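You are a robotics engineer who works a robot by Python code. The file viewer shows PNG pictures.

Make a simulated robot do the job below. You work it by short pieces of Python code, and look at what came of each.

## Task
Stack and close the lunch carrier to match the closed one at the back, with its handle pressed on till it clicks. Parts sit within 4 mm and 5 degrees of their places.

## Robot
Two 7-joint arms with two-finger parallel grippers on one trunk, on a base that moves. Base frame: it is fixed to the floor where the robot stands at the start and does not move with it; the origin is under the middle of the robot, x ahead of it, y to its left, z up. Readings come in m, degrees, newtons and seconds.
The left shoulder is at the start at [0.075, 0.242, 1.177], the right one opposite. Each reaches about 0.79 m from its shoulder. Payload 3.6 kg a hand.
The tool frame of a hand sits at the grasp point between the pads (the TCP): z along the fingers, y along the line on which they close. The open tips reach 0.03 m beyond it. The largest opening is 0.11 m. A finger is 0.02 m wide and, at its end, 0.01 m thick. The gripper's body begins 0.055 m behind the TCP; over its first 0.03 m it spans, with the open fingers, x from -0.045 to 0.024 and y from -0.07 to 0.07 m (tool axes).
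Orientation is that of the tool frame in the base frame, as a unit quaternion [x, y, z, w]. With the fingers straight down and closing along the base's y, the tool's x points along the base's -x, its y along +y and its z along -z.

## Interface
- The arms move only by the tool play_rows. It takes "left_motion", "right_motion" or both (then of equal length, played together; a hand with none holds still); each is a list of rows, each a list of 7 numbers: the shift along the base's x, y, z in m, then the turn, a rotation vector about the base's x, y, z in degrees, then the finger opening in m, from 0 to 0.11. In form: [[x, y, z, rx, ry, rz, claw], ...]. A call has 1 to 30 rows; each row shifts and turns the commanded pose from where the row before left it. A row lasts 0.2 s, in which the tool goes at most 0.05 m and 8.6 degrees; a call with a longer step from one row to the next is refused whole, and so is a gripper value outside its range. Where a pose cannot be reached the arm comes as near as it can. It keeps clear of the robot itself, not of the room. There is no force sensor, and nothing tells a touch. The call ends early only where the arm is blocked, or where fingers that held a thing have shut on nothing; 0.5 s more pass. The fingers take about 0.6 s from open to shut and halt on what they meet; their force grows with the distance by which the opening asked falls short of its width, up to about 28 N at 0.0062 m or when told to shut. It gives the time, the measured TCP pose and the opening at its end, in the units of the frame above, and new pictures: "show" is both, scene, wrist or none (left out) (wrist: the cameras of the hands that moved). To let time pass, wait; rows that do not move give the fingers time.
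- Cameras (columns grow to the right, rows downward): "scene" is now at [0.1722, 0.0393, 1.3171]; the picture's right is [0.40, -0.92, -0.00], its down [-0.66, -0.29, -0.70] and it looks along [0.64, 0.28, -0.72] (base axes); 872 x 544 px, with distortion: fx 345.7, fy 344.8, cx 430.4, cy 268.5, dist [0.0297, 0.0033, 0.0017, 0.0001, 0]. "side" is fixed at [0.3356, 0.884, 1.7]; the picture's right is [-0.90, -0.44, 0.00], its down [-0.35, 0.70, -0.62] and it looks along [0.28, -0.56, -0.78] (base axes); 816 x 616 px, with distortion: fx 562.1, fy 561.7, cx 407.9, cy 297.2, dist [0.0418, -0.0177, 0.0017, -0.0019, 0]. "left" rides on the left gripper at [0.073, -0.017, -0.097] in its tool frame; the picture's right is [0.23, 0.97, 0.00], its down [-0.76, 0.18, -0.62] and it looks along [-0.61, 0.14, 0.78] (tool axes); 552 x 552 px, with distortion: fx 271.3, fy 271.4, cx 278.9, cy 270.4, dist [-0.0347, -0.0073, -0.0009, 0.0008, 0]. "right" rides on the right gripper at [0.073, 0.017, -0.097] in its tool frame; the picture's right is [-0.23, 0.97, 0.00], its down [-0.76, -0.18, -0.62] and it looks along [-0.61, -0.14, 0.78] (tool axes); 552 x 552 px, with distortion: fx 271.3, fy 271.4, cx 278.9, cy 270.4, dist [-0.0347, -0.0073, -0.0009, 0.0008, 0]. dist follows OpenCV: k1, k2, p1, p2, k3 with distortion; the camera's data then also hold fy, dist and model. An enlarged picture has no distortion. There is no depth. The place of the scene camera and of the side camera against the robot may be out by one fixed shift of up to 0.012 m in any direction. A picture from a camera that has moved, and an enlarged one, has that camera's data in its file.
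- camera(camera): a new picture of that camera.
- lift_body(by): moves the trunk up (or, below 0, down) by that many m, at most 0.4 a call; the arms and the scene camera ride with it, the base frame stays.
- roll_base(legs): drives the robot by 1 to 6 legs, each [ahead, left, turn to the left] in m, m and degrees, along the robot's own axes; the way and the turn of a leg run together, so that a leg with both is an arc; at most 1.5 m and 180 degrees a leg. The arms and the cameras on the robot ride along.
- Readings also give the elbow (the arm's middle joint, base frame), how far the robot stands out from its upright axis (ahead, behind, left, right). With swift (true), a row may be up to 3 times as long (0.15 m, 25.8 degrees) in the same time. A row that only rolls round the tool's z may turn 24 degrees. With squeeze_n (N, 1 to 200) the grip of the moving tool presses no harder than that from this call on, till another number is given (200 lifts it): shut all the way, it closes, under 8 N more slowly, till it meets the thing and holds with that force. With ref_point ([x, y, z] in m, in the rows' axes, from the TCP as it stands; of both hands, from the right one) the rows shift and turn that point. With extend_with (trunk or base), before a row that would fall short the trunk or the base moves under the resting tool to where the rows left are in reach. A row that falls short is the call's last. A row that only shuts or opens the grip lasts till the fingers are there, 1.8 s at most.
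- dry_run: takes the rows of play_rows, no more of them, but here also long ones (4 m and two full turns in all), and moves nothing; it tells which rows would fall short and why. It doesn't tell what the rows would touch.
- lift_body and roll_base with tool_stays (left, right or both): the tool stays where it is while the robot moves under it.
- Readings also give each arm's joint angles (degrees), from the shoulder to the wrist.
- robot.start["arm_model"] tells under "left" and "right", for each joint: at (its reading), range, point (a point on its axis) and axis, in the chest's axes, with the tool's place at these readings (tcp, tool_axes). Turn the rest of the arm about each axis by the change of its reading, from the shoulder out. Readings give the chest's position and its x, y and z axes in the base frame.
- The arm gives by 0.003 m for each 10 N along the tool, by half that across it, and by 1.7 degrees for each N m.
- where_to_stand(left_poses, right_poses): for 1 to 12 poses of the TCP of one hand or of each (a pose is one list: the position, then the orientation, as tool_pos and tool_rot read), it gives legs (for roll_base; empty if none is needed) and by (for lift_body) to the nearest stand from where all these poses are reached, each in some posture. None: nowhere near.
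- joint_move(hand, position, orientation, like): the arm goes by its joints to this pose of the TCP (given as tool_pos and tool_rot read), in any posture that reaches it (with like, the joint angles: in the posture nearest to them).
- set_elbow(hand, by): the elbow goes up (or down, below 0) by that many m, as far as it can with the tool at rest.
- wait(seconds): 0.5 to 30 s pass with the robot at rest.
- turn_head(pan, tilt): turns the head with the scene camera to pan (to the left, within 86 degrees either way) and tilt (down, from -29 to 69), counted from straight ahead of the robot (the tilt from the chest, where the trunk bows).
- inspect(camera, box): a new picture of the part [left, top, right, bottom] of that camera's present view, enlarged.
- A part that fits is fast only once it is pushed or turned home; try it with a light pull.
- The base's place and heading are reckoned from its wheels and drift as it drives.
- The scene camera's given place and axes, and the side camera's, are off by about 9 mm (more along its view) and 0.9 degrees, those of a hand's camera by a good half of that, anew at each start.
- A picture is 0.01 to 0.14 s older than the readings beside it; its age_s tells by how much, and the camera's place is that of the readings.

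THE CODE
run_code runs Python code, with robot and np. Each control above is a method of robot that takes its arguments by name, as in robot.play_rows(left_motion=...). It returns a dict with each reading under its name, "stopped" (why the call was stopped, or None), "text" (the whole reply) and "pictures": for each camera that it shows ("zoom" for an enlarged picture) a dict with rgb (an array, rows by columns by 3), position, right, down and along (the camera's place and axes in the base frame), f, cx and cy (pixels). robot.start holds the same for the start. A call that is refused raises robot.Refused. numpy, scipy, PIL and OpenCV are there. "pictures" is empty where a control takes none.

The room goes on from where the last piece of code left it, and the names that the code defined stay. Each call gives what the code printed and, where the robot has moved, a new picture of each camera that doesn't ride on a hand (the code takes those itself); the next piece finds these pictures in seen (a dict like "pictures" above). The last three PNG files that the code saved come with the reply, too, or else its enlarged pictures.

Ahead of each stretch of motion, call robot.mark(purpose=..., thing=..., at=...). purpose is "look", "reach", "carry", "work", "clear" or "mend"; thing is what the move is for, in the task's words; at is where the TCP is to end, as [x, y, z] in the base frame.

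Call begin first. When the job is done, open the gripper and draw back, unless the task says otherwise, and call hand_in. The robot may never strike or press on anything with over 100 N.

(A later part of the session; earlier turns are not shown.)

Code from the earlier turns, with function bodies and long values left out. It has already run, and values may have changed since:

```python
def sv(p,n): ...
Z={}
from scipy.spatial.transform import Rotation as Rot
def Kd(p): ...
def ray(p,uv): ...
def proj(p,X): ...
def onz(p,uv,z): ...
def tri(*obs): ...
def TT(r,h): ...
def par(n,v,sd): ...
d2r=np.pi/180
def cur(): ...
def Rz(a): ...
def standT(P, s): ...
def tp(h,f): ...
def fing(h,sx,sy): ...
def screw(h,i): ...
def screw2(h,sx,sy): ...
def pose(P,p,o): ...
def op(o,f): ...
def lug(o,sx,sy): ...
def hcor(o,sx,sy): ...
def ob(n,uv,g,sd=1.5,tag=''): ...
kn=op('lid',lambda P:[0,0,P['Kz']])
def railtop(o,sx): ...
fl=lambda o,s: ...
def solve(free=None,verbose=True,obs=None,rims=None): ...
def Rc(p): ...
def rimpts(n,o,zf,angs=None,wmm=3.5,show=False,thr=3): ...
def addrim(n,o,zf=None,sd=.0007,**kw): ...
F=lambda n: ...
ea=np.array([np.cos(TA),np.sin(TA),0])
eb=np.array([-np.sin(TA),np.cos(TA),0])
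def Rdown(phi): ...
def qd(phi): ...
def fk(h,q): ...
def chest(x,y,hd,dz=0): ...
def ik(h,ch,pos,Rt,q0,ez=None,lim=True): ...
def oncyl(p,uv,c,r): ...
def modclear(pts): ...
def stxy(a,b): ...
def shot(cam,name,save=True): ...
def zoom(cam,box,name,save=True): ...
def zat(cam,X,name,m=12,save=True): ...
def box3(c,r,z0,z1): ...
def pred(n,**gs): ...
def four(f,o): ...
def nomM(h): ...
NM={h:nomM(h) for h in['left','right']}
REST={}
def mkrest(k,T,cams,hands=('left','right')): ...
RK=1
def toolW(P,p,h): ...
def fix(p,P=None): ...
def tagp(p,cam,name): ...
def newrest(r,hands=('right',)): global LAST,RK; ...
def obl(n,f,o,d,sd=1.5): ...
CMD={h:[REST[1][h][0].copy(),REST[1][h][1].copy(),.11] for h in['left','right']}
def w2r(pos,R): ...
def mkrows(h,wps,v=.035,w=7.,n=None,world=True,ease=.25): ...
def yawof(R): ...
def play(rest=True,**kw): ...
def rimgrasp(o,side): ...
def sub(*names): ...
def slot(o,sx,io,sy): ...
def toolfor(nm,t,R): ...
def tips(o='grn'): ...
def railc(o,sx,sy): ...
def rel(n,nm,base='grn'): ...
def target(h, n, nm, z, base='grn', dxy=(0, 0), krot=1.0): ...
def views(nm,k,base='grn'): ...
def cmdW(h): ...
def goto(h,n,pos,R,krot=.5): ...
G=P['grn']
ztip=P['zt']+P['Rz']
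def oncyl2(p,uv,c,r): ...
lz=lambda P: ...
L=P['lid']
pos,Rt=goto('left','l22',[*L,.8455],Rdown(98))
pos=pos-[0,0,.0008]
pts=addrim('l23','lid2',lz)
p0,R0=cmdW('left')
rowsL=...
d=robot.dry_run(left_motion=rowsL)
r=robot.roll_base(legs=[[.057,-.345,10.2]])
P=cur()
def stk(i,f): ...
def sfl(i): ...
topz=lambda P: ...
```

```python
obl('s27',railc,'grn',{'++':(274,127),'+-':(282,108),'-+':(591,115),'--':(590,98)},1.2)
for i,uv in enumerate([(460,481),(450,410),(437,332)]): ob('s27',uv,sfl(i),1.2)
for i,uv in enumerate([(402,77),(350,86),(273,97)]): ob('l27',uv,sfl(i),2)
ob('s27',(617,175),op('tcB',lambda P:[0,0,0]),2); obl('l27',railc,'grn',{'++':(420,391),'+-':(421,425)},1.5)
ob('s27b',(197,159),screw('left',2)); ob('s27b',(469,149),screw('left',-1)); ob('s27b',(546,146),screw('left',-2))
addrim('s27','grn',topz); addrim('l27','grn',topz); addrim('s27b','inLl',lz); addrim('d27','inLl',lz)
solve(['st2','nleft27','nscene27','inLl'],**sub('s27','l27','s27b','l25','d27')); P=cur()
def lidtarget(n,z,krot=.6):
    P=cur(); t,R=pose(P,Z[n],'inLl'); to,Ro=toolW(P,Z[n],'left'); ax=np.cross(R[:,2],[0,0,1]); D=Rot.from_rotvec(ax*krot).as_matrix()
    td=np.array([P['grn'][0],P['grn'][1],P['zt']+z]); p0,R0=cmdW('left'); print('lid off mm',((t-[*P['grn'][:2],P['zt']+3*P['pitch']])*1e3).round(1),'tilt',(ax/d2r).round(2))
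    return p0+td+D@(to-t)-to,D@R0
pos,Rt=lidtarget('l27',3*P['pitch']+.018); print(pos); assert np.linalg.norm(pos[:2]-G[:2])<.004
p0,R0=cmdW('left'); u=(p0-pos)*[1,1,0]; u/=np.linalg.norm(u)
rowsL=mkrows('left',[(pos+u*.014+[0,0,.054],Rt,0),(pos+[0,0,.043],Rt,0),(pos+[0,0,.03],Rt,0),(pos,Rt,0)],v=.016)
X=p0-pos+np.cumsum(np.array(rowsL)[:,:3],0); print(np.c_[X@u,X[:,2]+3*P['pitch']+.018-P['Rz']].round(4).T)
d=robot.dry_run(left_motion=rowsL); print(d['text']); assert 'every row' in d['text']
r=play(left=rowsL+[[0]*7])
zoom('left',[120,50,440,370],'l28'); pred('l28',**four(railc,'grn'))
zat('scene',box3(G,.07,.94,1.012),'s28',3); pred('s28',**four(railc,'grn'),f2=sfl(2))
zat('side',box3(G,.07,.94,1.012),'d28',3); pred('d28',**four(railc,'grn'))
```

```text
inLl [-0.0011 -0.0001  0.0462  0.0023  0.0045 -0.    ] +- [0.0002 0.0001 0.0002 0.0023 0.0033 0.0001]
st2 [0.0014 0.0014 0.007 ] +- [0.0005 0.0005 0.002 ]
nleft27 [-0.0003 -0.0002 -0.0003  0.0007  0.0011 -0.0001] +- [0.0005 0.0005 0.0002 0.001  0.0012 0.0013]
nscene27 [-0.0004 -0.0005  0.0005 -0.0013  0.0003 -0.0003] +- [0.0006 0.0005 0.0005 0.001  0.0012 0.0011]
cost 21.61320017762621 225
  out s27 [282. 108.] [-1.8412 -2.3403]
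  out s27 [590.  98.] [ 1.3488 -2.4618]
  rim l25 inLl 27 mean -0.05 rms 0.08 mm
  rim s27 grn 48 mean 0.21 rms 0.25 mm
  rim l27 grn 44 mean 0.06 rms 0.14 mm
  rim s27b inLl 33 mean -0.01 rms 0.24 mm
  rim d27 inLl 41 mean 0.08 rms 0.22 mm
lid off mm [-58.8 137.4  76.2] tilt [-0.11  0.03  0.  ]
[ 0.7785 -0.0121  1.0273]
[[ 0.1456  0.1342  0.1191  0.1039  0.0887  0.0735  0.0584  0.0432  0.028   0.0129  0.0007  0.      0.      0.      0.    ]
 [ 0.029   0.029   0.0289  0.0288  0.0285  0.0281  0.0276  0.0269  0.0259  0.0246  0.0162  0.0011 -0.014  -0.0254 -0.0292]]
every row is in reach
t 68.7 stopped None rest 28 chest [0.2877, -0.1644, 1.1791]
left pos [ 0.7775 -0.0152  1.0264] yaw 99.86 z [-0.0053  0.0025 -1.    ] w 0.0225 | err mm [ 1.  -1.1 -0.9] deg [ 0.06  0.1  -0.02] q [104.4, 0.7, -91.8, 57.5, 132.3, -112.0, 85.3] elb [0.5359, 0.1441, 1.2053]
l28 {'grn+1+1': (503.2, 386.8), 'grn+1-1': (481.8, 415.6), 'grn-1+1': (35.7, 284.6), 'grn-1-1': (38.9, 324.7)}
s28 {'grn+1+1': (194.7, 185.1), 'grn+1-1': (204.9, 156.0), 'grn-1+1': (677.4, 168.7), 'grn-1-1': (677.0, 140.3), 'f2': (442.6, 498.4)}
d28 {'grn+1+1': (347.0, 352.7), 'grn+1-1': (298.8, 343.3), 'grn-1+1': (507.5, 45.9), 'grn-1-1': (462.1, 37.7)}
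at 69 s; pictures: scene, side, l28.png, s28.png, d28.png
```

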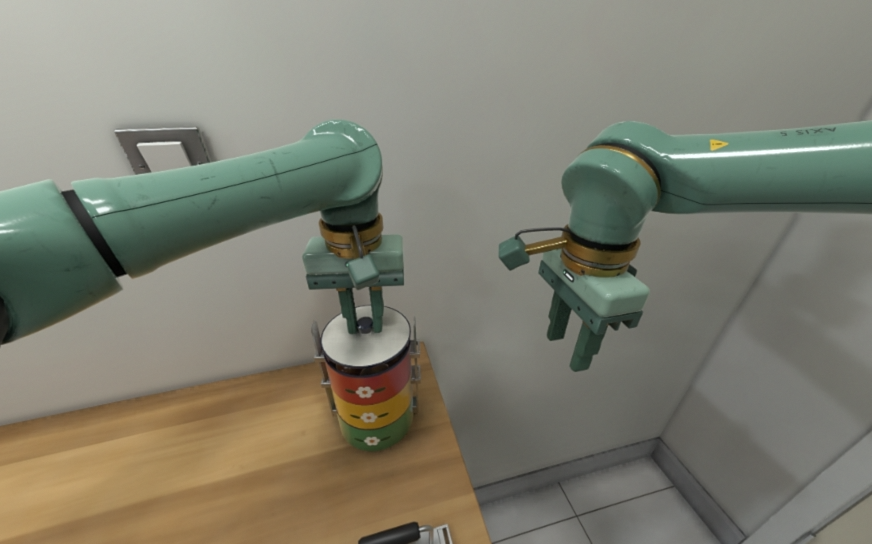

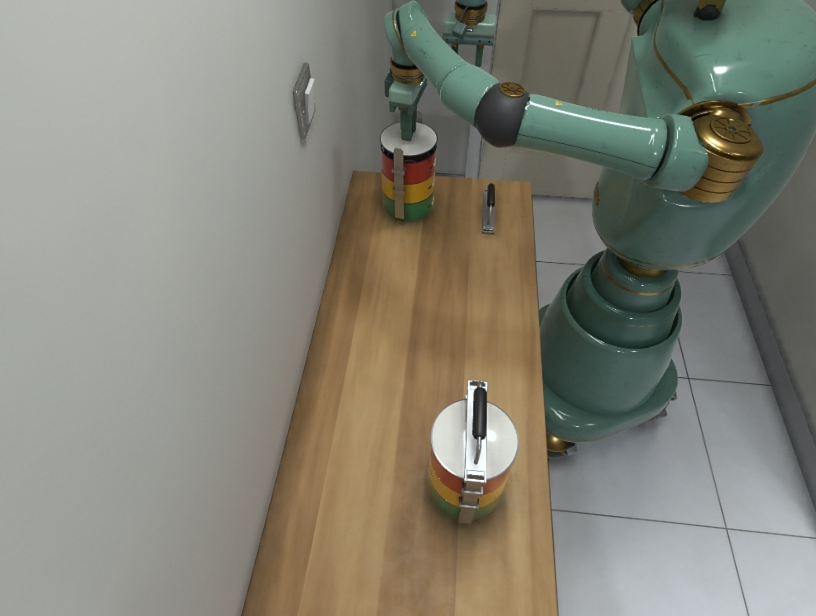

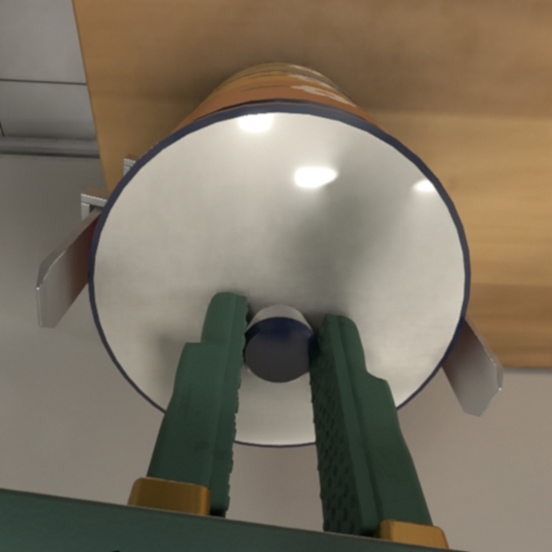

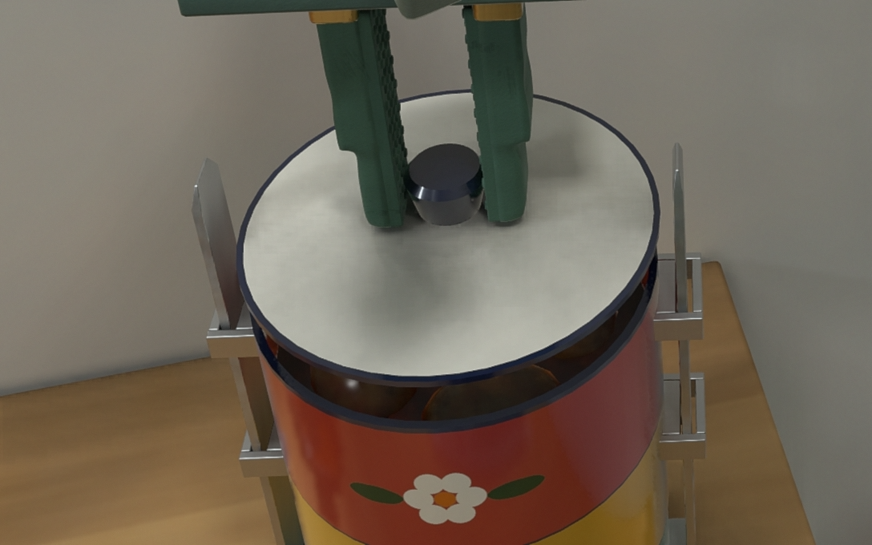

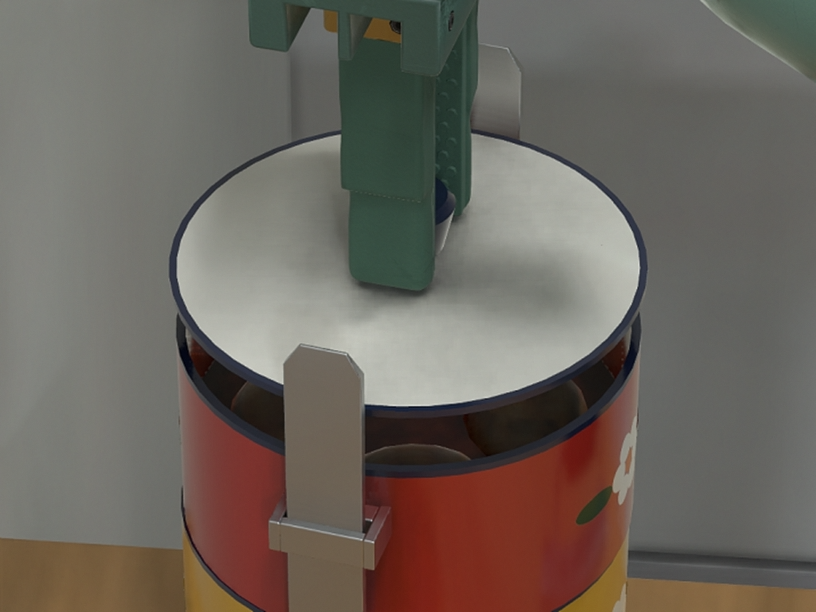

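```python
obl('l28',railc,'grn',{'++':(501,386),'+-':(480,415),'-+':(38,286),'--':(41,326)},1.5)
obl('s28',railc,'grn',{'++':(196,186),'+-':(207,158),'-+':(678,171),'--':(678,143)},1.5); ob('s28',(445,499),sfl(2))
obl('d28',railc,'grn',{'++':(348,354),'+-':(299,345),'-+':(508,47)},1.2)
for n in('l28','s28','d28'): addrim(n,'inLl',lz)
addrim('s28','grn',topz,angs=np.arange(40,140,5))
solve(['st2','nleft27','nscene27','nleft28','nscene28','inLl'],**sub('s27','l27','s27b','l25','d27','l28','s28','d28')); P=cur()
pos,Rt=lidtarget('l28',3*P['pitch']-.001,.3); dd=pos-cmdW('left')[0]; print(dd); assert np.abs(dd[:2]).max()<.003 and -.022<dd[2]<0
r=play(left=mkrows('left',[(pos+[0,0,.011],Rt,0),(pos,Rt,0)],v=.005))
zat('scene',box3(G,.07,.94,1.012),'s29',3); zat('side',box3(G,.07,.94,1.012),'d29',3)
for n in('s29','d29'): addrim(n,'inLl',lz)
solve(['nleft29'],**sub('s29','d29')); lidtarget('s29',0);
```

```text
inLl [-0.0011  0.      0.0463  0.0022  0.0041 -0.    ] +- [0.0001 0.0001 0.0002 0.0018 0.0023 0.0001]
st2 [0.0011 0.0016 0.006 ] +- [0.0004 0.0004 0.0016]
nleft27 [-0.     -0.0004 -0.0001  0.0012  0.001   0.0001] +- [0.0004 0.0003 0.0002 0.001  0.0011 0.0012]
nscene27 [-0.0002 -0.0006  0.0006 -0.0012  0.0002 -0.0004] +- [0.0005 0.0005 0.0005 0.001  0.0011 0.0011]
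nleft28 [-0.0005  0.0001  0.0004  0.0002  0.0004 -0.0003] +- [0.0004 0.0003 0.0002 0.0013 0.0013 0.0013]
nscene28 [-0.0002 -0.0004 -0.      0.0001 -0.0001 -0.0008] +- [0.0006 0.0006 0.0005 0.0012 0.0012 0.0015]
cost 42.15449644323408 366
  out s27 [282. 108.] [-1.7863 -2.2482]
  out s27 [590.  98.] [ 1.2953 -2.531 ]
  rim l25 inLl 27 mean -0.05 rms 0.08 mm
  rim s27 grn 48 mean 0.24 rms 0.28 mm
  rim l27 grn 44 mean 0.09 rms 0.18 mm
  rim s27b inLl 33 mean -0.02 rms 0.24 mm
  rim d27 inLl 41 mean 0.09 rms 0.23 mm
  rim l28 inLl 24 mean -0.06 rms 0.16 mm
  rim s28 inLl 36 mean 0.12 rms 0.27 mm
  rim d28 inLl 37 mean 0.05 rms 0.33 mm
  rim s28 grn 20 mean -0.13 rms 0.32 mm
lid off mm [ 0.3 -0.7 17.7] tilt [-0.07 -0.07  0.  ]
[-0.0003  0.0007 -0.0187]
t 70.2 stopped None rest 29 chest [0.287, -0.1645, 1.1792]
left pos [ 0.7778 -0.0139  1.0091] yaw 99.77 z [-0.0043  0.0004 -1.    ] w 0.0225 | err mm [ 1.5 -0.5  0.4] deg [-0.04  0.06 -0.11] q [102.6, 1.0, -92.1, 57.8, 130.0, -110.2, 84.4] elb [0.5363, 0.1461, 1.1969]
nleft29 [-0.001  -0.0006  0.0009  0.0001 -0.0009 -0.    ] +- [0.0002 0.0001 0.0001 0.0012 0.0013 0.0014]
cost 14.28911014261147 78
  rim s29 inLl 38 mean 0.22 rms 0.40 mm
  rim d29 inLl 40 mean 0.09 rms 0.35 mm
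lid off mm [ 0.1 -0.1  0.8] tilt [ 0.06  0.06 -0.  ]
at 70 s; pictures: scene, side, s29.png, d29.png
```

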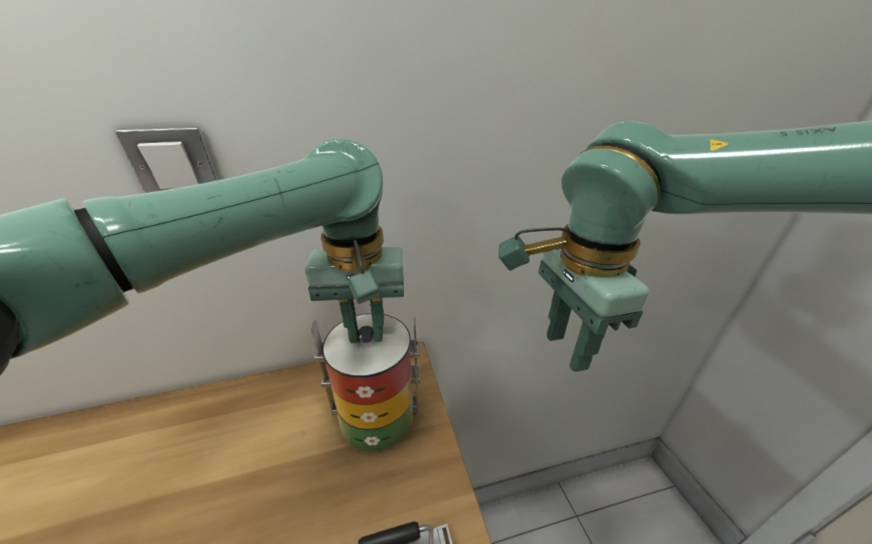

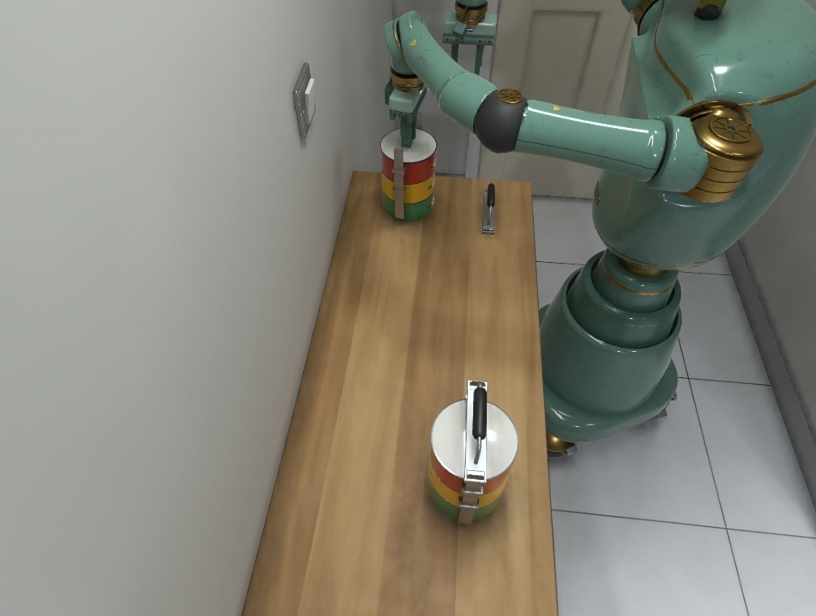

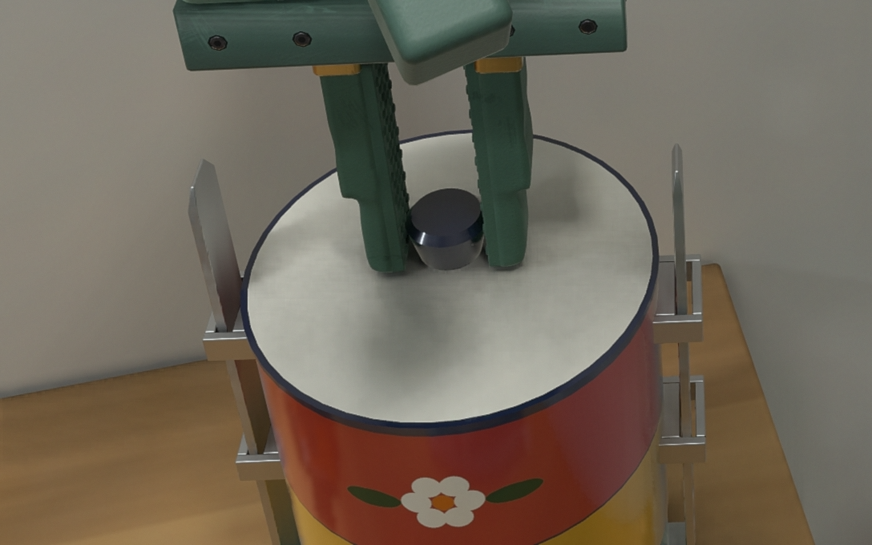

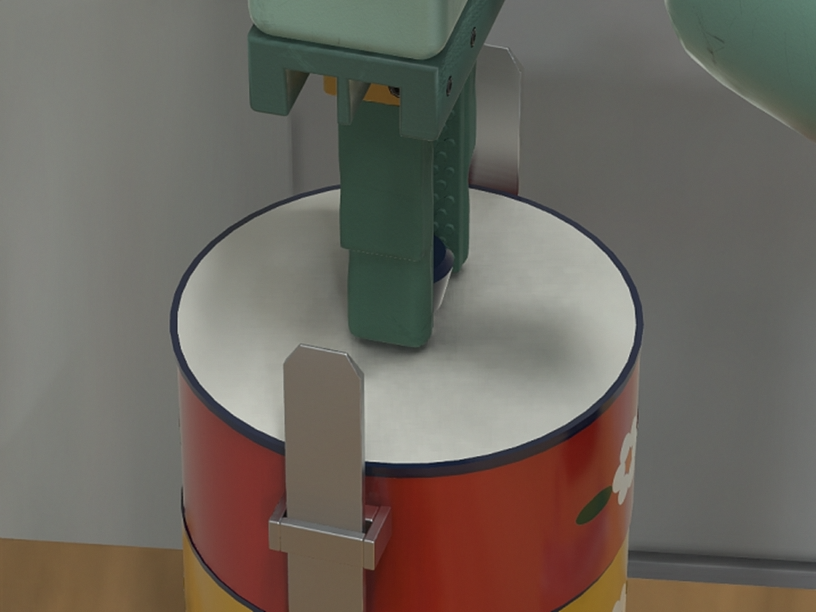

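```python
p0,R0=cmdW('left'); pe=.57*ea+0.0*eb+[0,0,1.075]
rowsL=mkrows('left',[(p0+[0,0,.03],R0,.036),(p0+[-.04,.002,.06],R0,.036),(pe,Rz(5*d2r)@R0,.036)],v=.035)
d=robot.dry_run(left_motion=rowsL); print(d['text']); assert 'every row' in d['text']
robot.mark(purpose='clear',thing='lid',at=[float(x) for x in pe])
play(left=[[0]*6+[.036]],rest=False); r=play(left=rowsL)
Hn=P['han']; phh=Hn[2]/d2r-90
rows=mkrows('right',[([.635,-.14,.975],Rdown(phh),.04),([Hn[0],Hn[1],.905],Rdown(phh),.04)],v=.035)
d=robot.dry_run(right_motion=rows); print(d['text']); assert 'every row' in d['text']
robot.mark(purpose='reach',thing='handle',at=[float(Hn[0]),float(Hn[1]),0.84])
r=play(right=rows)
zat('right',box3(Hn,.075,.8,.86),'r31',3); pred('r31',**four(hcor,'han'))
zat('side',box3(Hn,.075,.8,.9),'d31',3); pred('d31',**four(hcor,'han'))
zat('scene',box3(G,.07,.94,1.012),'s31',3); pred('s31',**four(railc,'grn'),f2=sfl(2))
```

```text
every row is in reach
t 70.8 stopped None rest 29 chest [0.2876, -0.1644, 1.1791]
left pos [ 0.7756 -0.0142  1.0077] yaw 99.76 z [-0.006  -0.0005 -1.    ] w 0.0367 | err mm [-0.7 -0.9 -1. ] deg [-0.1   0.16 -0.12] q [102.5, 1.1, -92.1, 58.3, 129.9, -110.0, 84.6] elb [0.5336, 0.148, 1.1936]
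t 74.0 stopped None rest 30 chest [0.2876, -0.1642, 1.1788]
left pos [0.5354 0.2007 1.075 ] yaw 104.69 z [-0.005   0.0012 -1.    ] w 0.0361 | err mm [2.2 0.1 0. ] deg [ 0.02  0.1  -0.18] q [118.1, 62.6, -94.9, 122.4, 144.0, -118.0, 96.8] elb [0.3039, 0.3717, 1.2293]
every row is in reach
t 77.4 stopped None rest 31 chest [0.2875, -0.1641, 1.1788]
right pos [ 0.5989 -0.077   0.9033] yaw 19.78 z [ 0.0015  0.0004 -1.    ] w 0.0408 | err mm [ 0.8 -1.9 -1.7] deg [ 0.02 -0.09 -0.  ] q [102.1, 13.4, -108.8, 110.8, -118.5, 85.4, -19.4] elb [0.6888, -0.3376, 1.1839]
r31 {'han+1+1': (171.9, 60.7), 'han+1-1': (262.0, 32.9), 'han-1+1': (281.9, 447.7), 'han-1-1': (340.4, 436.4)}
d31 {'han+1+1': (424.9, 569.7), 'han+1-1': (336.2, 563.0), 'han-1+1': (429.9, 259.7), 'han-1-1': (347.1, 253.9)}
s31 {'grn+1+1': (194.3, 188.3), 'grn+1-1': (204.5, 159.2), 'grn-1+1': (676.4, 171.7), 'grn-1-1': (675.9, 143.3), 'f2': (442.1, 501.0)}
at 77 s; pictures: scene, side, r31.png, d31.png, s31.png
```

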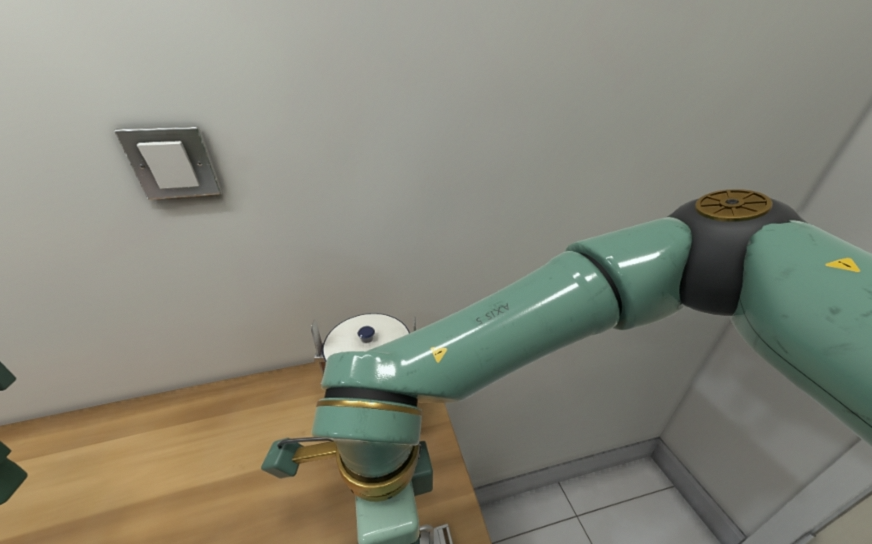

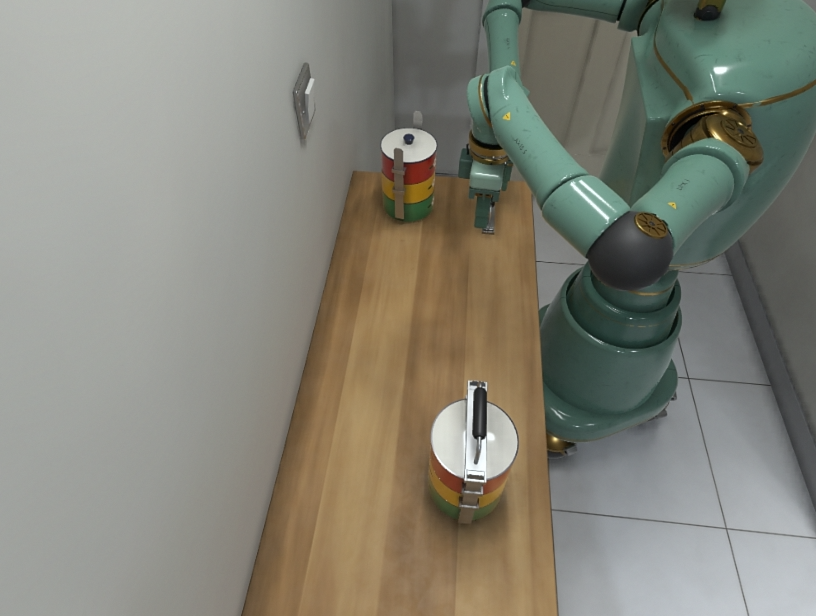

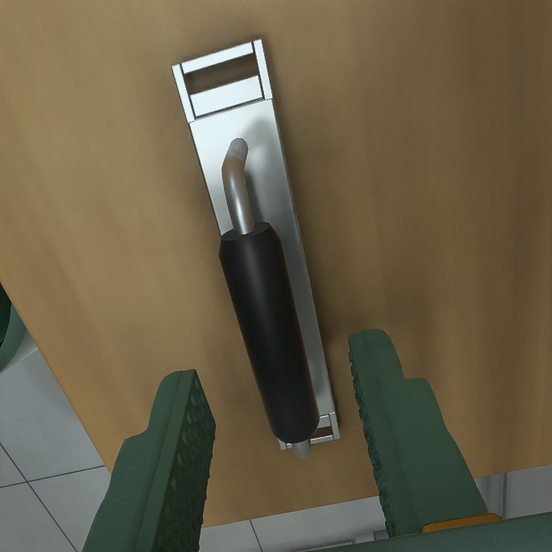

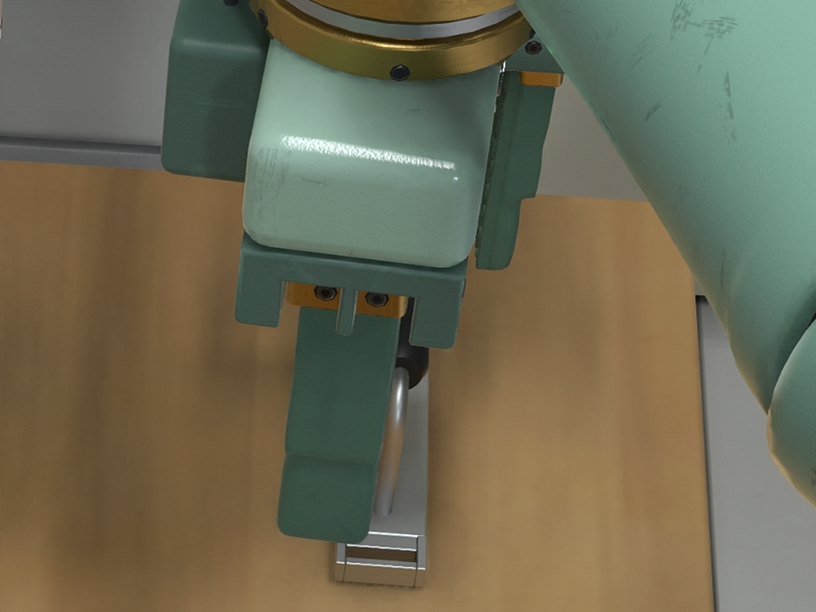

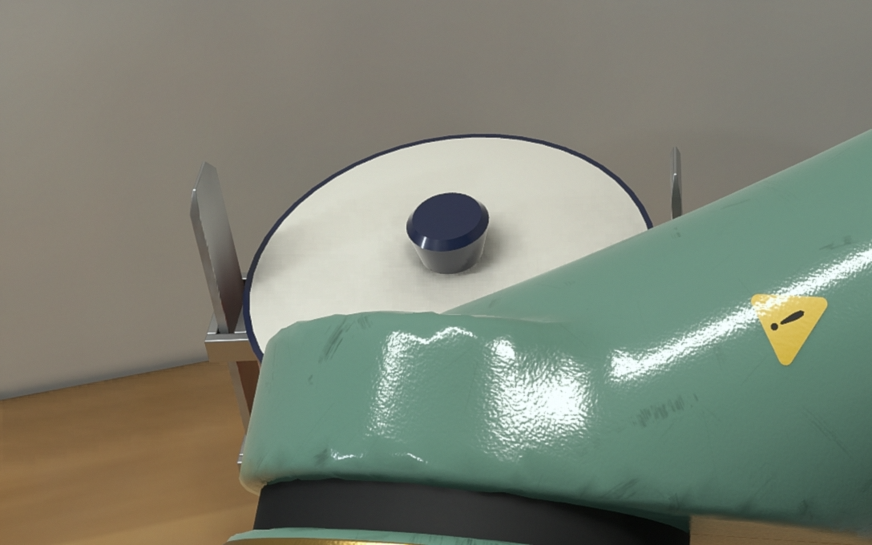

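```python
obl('r31',hcor,'han',{'++':(171,66),'+-':(261,39),'-+':(281,450),'--':(340,439)},1)
solve(['nright31'],**sub('r31')); P=cur(); print(P['zt']+P['Ht'])
pos,Rt=goto('right','r31',[Hn[0],Hn[1],P['zt']+P['Ht']+.0335],Rdown(phh)); dd=pos-cmdW('right')[0]; print(dd); assert np.abs(dd[:2]).max()<.004 and -.07<dd[2]<0
r=play(right=mkrows('right',[(pos+[0,0,.035],Rt,.036),(pos,Rt,.034)],v=.016))
HB=[160,40,410,320]
zoom('right',HB,'r32'); pred('r32',**four(hcor,'han'))
```

```text
nright31 [ 0.0001  0.0012 -0.0001  0.0006 -0.0001 -0.0002] +- [0.0002 0.0002 0.0004 0.0014 0.0014 0.0012]
cost 2.76506472762646 8
0.8064223393921233
[-0.001   0.0007 -0.0632]
t 79.0 stopped None rest 32 chest [0.2875, -0.1641, 1.1788]
right pos [ 0.5984 -0.0754  0.8411] yaw 19.84 z [-0.0001  0.0001 -1.    ] w 0.0349 | err mm [ 1.3 -1.  -0.6] deg [ 0.03 -0.04  0.05] q [95.0, 11.4, -113.4, 106.0, -123.8, 80.4, -17.5] elb [0.6841, -0.329, 1.1434]
r32 {'han+1+1': (123.6, 74.2), 'han+1-1': (250.2, 35.4), 'han-1+1': (274.7, 535.4), 'han-1-1': (346.0, 523.8)}
at 79 s; pictures: scene, side, r32.png
```

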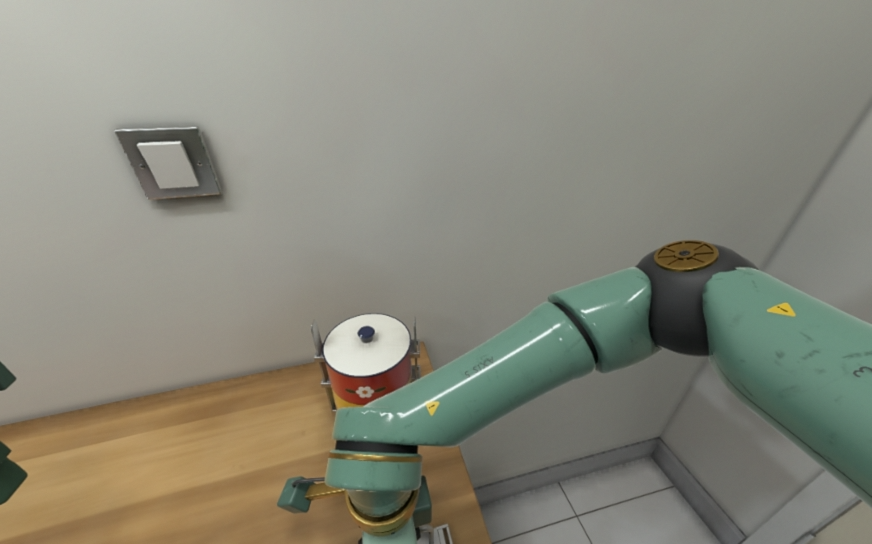

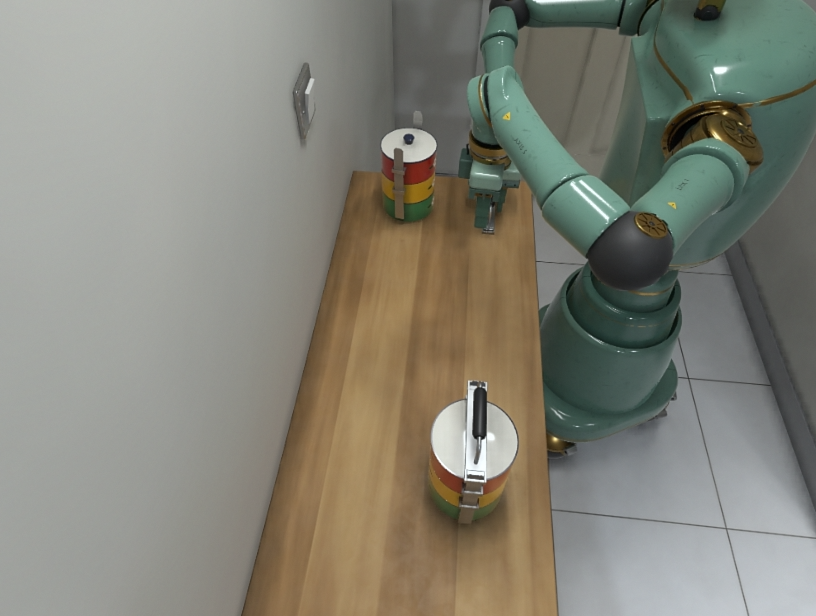

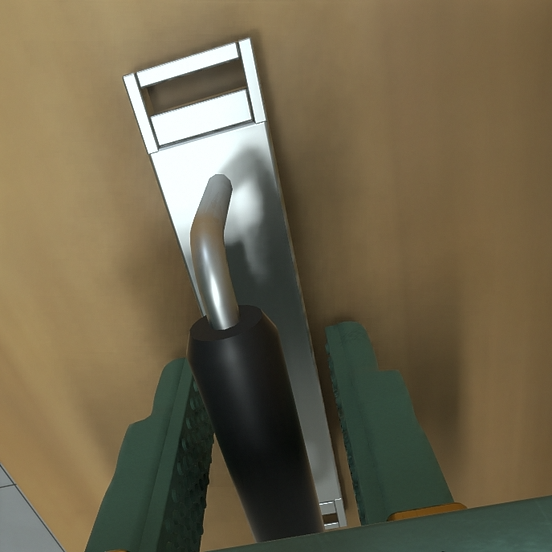

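```python
obl('r32',hcor,'han',{'++':(122,76),'+-':(250,37),'--':(347,527)},1); solve(['nright32'],**sub('r32'))
P=cur(); to,Ro=toolW(P,Z['r32'],'right'); t,R=pose(P,Z['r32'],'han'); ih=np.r_[Ro.T@(t-to),Rot.from_matrix(np.diag([1.,-1,-1])@Ro.T@R).as_rotvec()]; print(ih)
play(right=[[0]*7],rest=False)
robot.mark(purpose='carry',thing='handle',at=[float(G[0]),float(G[1]),1.045])
r=play(right=[[0,0,.005,0,0,0,0],[0,0,.015,0,0,0,0],[.001,0,.015,0,0,0,0]])
zoom('right',HB,'r33'); zoom('right',[200,45,290,135],'r33a'); zoom('right',[290,265,350,325],'r33b');
```

```text
nright32 [ 0.      0.0002 -0.0009  0.0002  0.0001 -0.0004] +- [0.0002 0.0001 0.0004 0.0014 0.0014 0.0013]
cost 2.5015993589503642 6
[ 0.0002 -0.0003  0.0421 -0.0001  0.0004 -0.0005]
t 79.5 stopped None rest 32 chest [0.2875, -0.1641, 1.1788]
right pos [ 0.5996 -0.0739  0.8399] yaw 19.79 z [ 0.  0. -1.] w 0.0168 | err mm [ 2.5  0.4 -1.9] deg [ 0.03 -0.05  0.  ] q [95.0, 11.4, -113.4, 105.8, -123.8, 80.4, -17.6] elb [0.6871, -0.3265, 1.1417]
t 80.5 stopped None rest 33 chest [0.2875, -0.164, 1.1788]
right pos [ 0.6    -0.0755  0.876 ] yaw 19.74 z [ 0.0003 -0.0003 -1.    ] w 0.0168 | err mm [ 1.9 -1.2 -0.7] deg [ 0.01 -0.07 -0.05] q [99.1, 12.5, -110.9, 108.7, -120.7, 83.2, -18.7] elb [0.6884, -0.334, 1.1654]
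at 81 s; pictures: scene, side, r33.png, r33a.png, r33b.png
```

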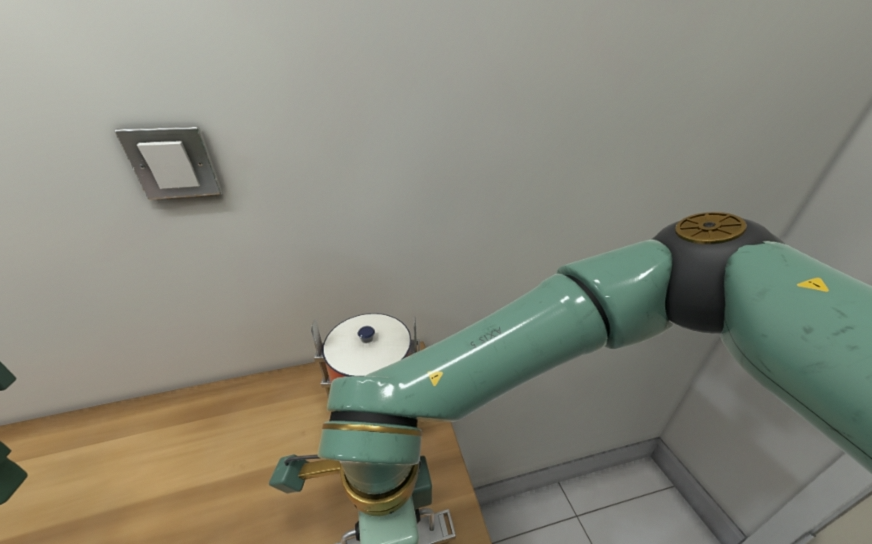

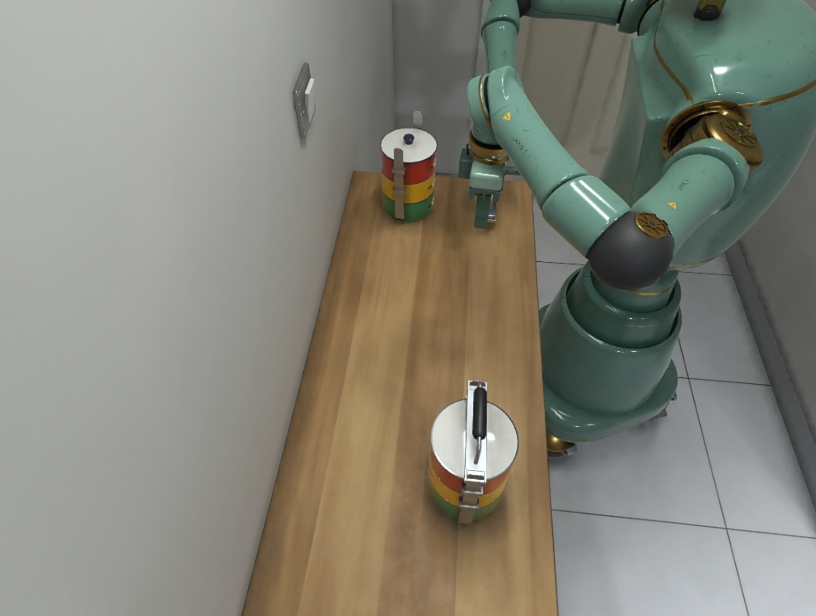

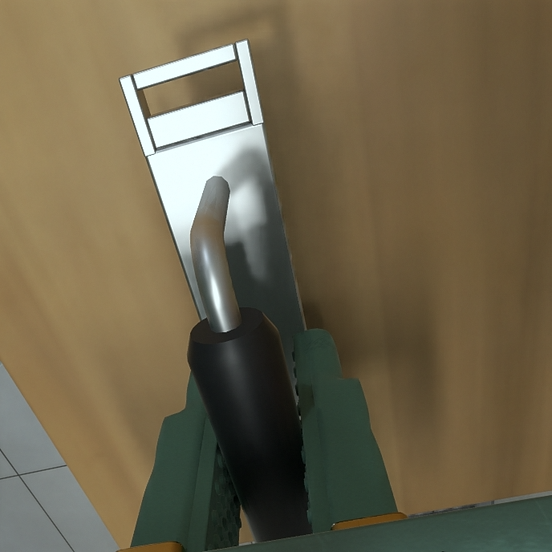

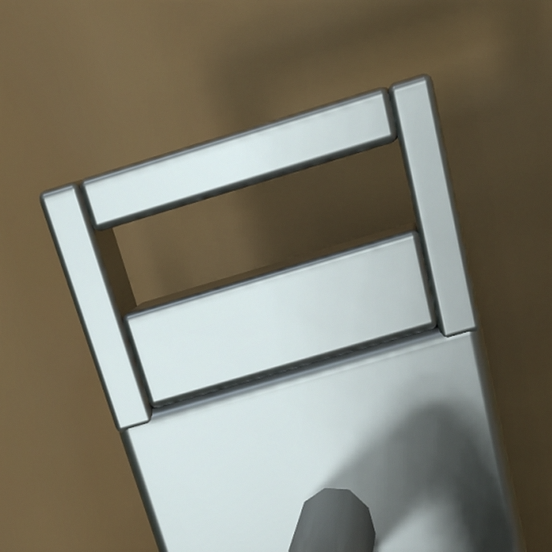

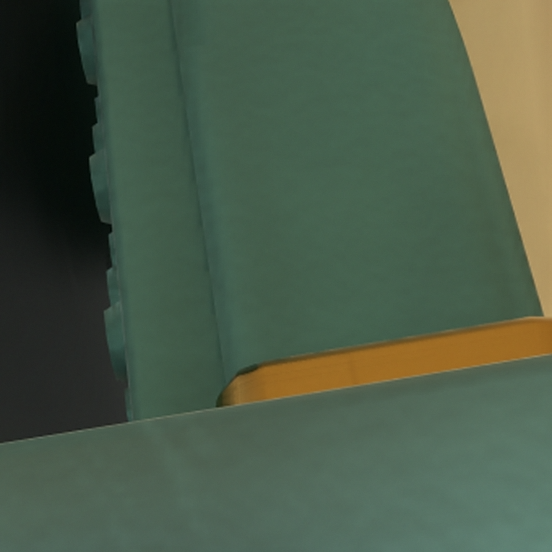

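```python
par('inRh',ih,[.001,.001,.0007,.015,.005,.005]); obl('r33',hcor,'inRh',{'++':(118,78),'+-':(247,39)},1); solve(['inRh'],**sub('r33')); P=cur()
pos,Rt=toolfor('inRh',[G[0],G[1],ztip+.013],Rz(G[2])); pos=pos+[-.0012,.0006,0]; print(pos,Rt[:,2],yawof(Rt))
rows=mkrows('right',[([.622,-.066,.99],Rz(7*d2r)@Rt,0),([.69,-.042,1.068],Rz(2*d2r)@Rt,0),([.75,-.02,1.074],Rt,0),(pos,Rt,0)],v=.028)
d=robot.dry_run(right_motion=rows); print(len(rows),d['text']); assert 'every row' in d['text']
r=play(right=rows+[[0]*7])
def hviews(k,nm='inRh',base='grn'):
    T=tips(base)
    zoom('right',[190,35,310,155],'r%d'%k); pred('r%d'%k,a=hcor(nm,1,1),b=hcor(nm,1,-1),r1=railc(base,1,1),r2=railc(base,1,-1))
    zat('scene',np.r_[T,T+[0,0,.05],T-[0,0,.04]],'s%d'%k,12); pred('s%d'%k,**four(hcor,nm),**four(railc,base))
    zat('side',np.r_[T,T+[0,0,.03],T-[0,0,.04]],'d%d'%k,14); pred('d%d'%k,**four(hcor,nm),**four(railc,base))
hviews(RK)
```

```text
inRh [ 0.     -0.001   0.0417  0.0017 -0.0012 -0.0001] +- [0.0001 0.0004 0.0007 0.0148 0.005  0.0041]
cost 1.239121618771371 4
[ 0.7788 -0.0113  1.0648] [ 0.0018 -0.0009 -1.    ] 8.782614131639574
14 every row is in reach
t 83.7 stopped None rest 34 chest [0.2876, -0.1641, 1.1788]
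right pos [ 0.7789 -0.0143  1.0642] yaw 8.58 z [ 0.0058  0.0041 -1.    ] w 0.0168 | err mm [ 1.5 -0.9 -0.5] deg [ 0.29 -0.23  0.15] q [116.1, 2.2, -105.8, 59.2, -100.3, 103.9, -59.5] elb [0.6613, -0.2818, 1.2605]
r34 {'a': (77.9, 194.8), 'b': (366.0, 106.5), 'r1': (200.9, 222.4), 'r2': (310.7, 190.1)}
s34 {'inRh+1+1': (61.6, 276.1), 'inRh+1-1': (96.0, 187.0), 'inRh-1+1': (817.7, 252.2), 'inRh-1-1': (814.6, 165.4), 'grn+1+1': (117.6, 331.4), 'grn+1-1': (131.8, 290.8), 'grn-1+1': (791.4, 308.2), 'grn-1-1': (790.8, 268.6)}
d34 {'inRh+1+1': (380.3, 376.9), 'inRh+1-1': (294.0, 360.1), 'inRh-1+1': (516.1, 117.4), 'inRh-1-1': (435.5, 102.9), 'grn+1+1': (363.1, 420.4), 'grn+1-1': (325.1, 413.0), 'grn-1+1': (489.7, 178.4), 'grn-1-1': (453.9, 172.0)}
at 84 s; pictures: scene, side, r34.png, s34.png, d34.png
```

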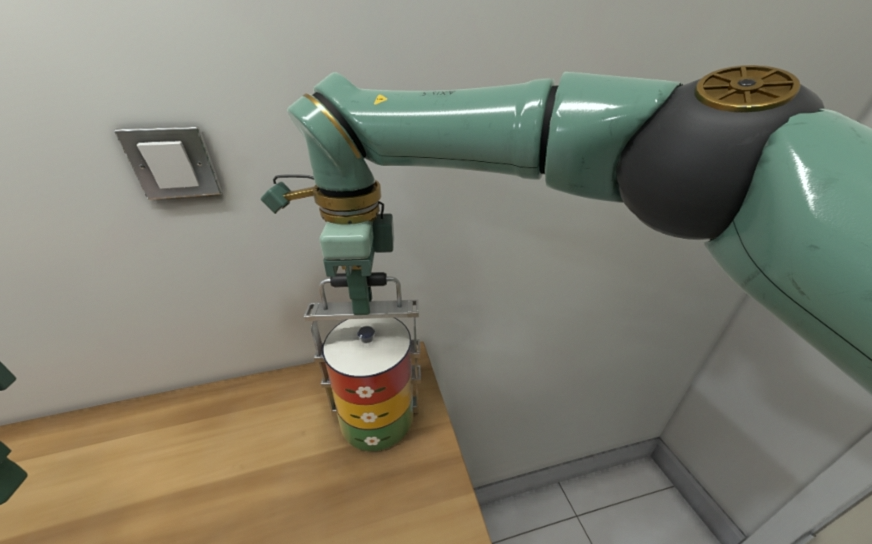

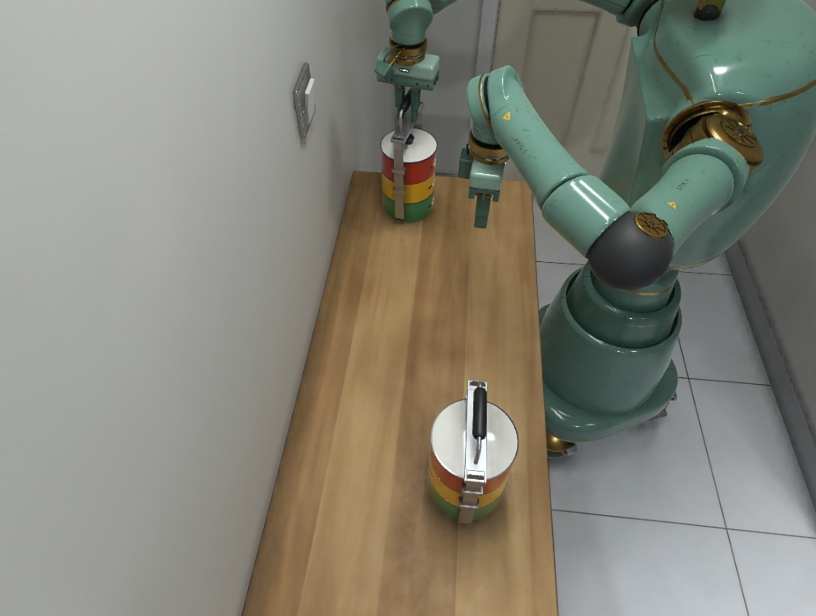

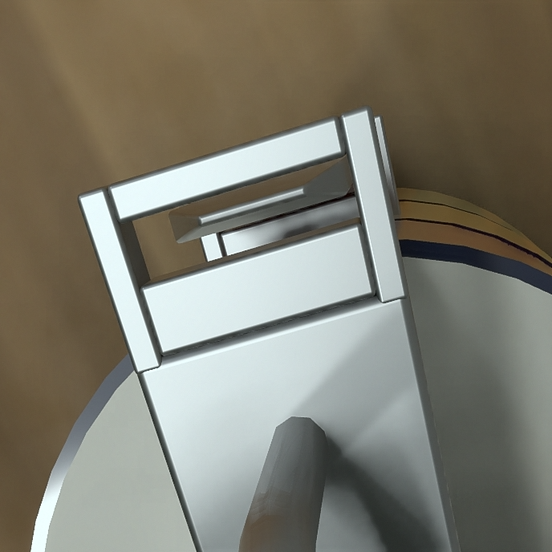

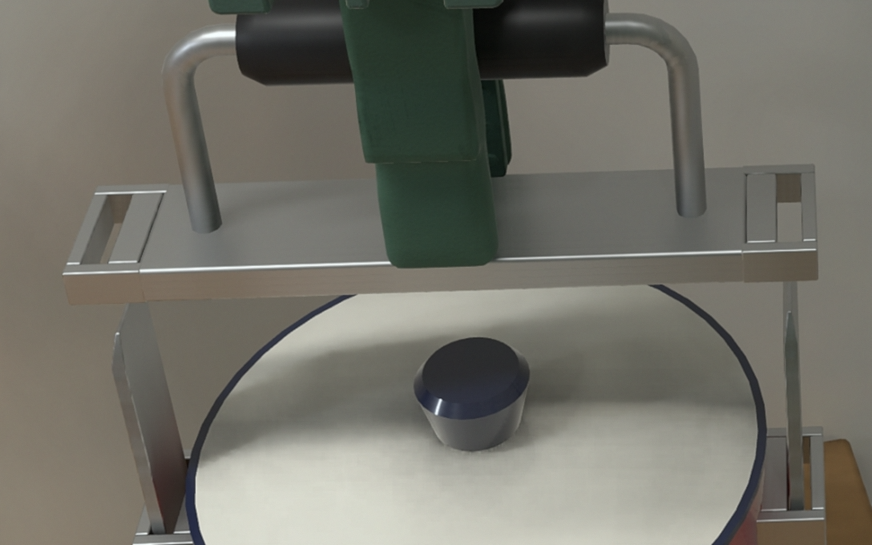

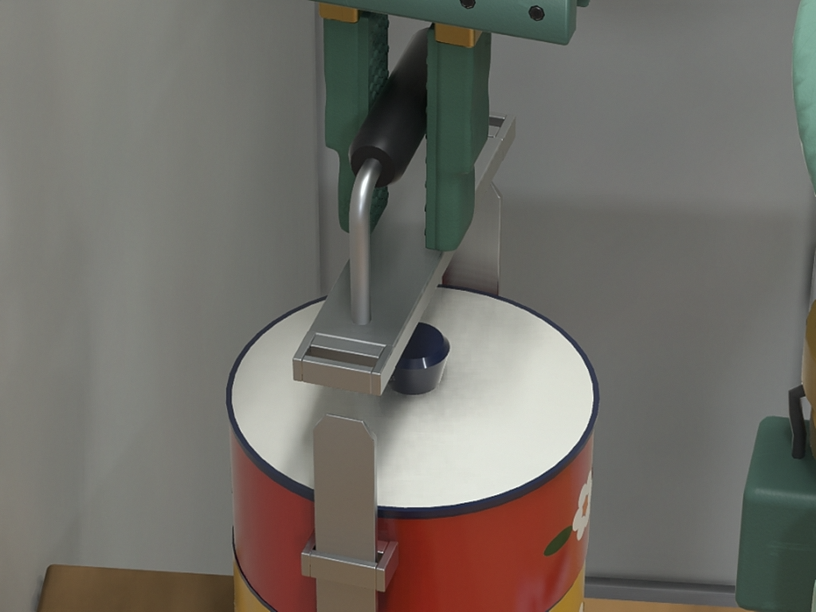

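```python
par('grn2',P['grn'],[.0005,.0005,.004])
obl('r34',hcor,'inRh',{'++':(77,195),'+-':(367,107)},2); obl('r34',railc,'grn2',{'++':(197,219),'+-':(305,188)},2.5)
obl('s34',hcor,'inRh',{'++':(62,275),'+-':(96,186),'-+':(818,250),'--':(814,164)},1.2); obl('s34',railc,'grn2',{'++':(118,332),'-+':(791,310)},1.2)
obl('d34',hcor,'inRh',{'++':(380,375),'+-':(293,358),'-+':(516,117)},1.2); obl('d34',railc,'grn2',{'++':(363,421),'+-':(326,414)},1.2); ob('d34',(537,13),screw('right',-2))
par('LZ2',.1725,.003); lz2=lambda P:(P['LZ2'],P['RL'])
for n in('s34','d34'): addrim(n,'grn2',lz2)
solve(['grn2','inRh','nright34','nscene34','LZ2'],**sub('r33','r34','s34','d34')); rel('r34','inRh','grn2'); P=cur(); print('model: handle top',P['Mz'],'lid rim',P['MLz'],'rail',P['Rz'],P['Ht'])
```

```text
inRh [ 0.0001 -0.001   0.0415  0.002  -0.0029  0.0001] +- [0.0001 0.0002 0.0003 0.0082 0.0026 0.0023]
nright34 [ 0.0001 -0.0002  0.0001 -0.0001 -0.0003  0.    ] +- [0.0002 0.0002 0.0003 0.0013 0.0013 0.0013]
nscene34 [ 0.0002  0.0001 -0.0002  0.0002 -0.0001  0.0015] +- [0.0005 0.0005 0.0005 0.0011 0.0011 0.0014]
grn2 [ 0.7785 -0.0122  1.7208] +- [0.0002 0.0002 0.0025]
LZ2 [0.1732] +- [0.0002]
cost 12.039158980436621 93
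  rim s34 grn2 18 mean -0.04 rms 0.26 mm
  rim d34 grn2 39 mean 0.17 rms 0.32 mm
 slot 1 off mm [-0.3 -0.7 13.2]
 slot -1 off mm [-0.3 -1.5 12.4]
 origin [ -0.3  -1.1 224.7] rot deg [-0.27 -0.34  0.34]
model: handle top 0.2019538644743381 lid rim 0.17262183666835165 rail 0.2119139510394119 0.008278079875662028
at 84 s; pictures: none, as the robot has not moved
```

```python
pos,Rt=target('right','r34','inRh',.203,base='grn2',krot=.7); dd=pos-cmdW('right')[0]; print(dd); assert np.abs(dd[:2]).max()<.003 and -.024<dd[2]<0
r=play(right=mkrows('right',[(pos+[0,0,.014],Rt,0),(pos,Rt,0)],v=.005))
hviews(RK,base='grn2'); rel('r35','inRh','grn2')
```

```text
[-0.0011  0.0003 -0.0217]
t 85.5 stopped None rest 35 chest [0.2876, -0.164, 1.1788]
right pos [ 0.7777 -0.0147  1.0419] yaw 8.51 z [-0.0021 -0.0054 -1.    ] w 0.0168 | err mm [ 1.5 -1.7 -1.1] deg [0.01 0.07 0.32] q [113.9, 2.1, -106.3, 59.8, -100.8, 102.2, -58.1] elb [0.6644, -0.2796, 1.2492]
r35 {'a': (77.4, 194.6), 'b': (366.3, 106.0), 'r1': (178.4, 230.5), 'r2': (306.6, 193.1)}
s35 {'inRh+1+1': (84.2, 363.5), 'inRh+1-1': (116.7, 273.6), 'inRh-1+1': (816.3, 335.9), 'inRh-1-1': (813.2, 248.4), 'grn2+1+1': (116.3, 329.0), 'grn2+1-1': (130.6, 288.6), 'grn2-1+1': (785.7, 307.4), 'grn2-1-1': (785.3, 267.9)}
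d35 {'inRh+1+1': (385.4, 438.3), 'inRh+1-1': (300.5, 422.2), 'inRh-1+1': (519.3, 175.6), 'inRh-1-1': (439.9, 161.8), 'grn2+1+1': (364.1, 420.5), 'grn2+1-1': (326.1, 413.1), 'grn2-1+1': (491.8, 178.8), 'grn2-1-1': (456.1, 172.3)}
 slot 1 off mm [-0.7  0.8 -9.7]
 slot -1 off mm [-0.7  0.2 -9.5]
 origin [ -0.7   0.5 202.3] rot deg [0.27 0.12 0.27]
at 86 s; pictures: scene, side, r35.png, s35.png, d35.png
```

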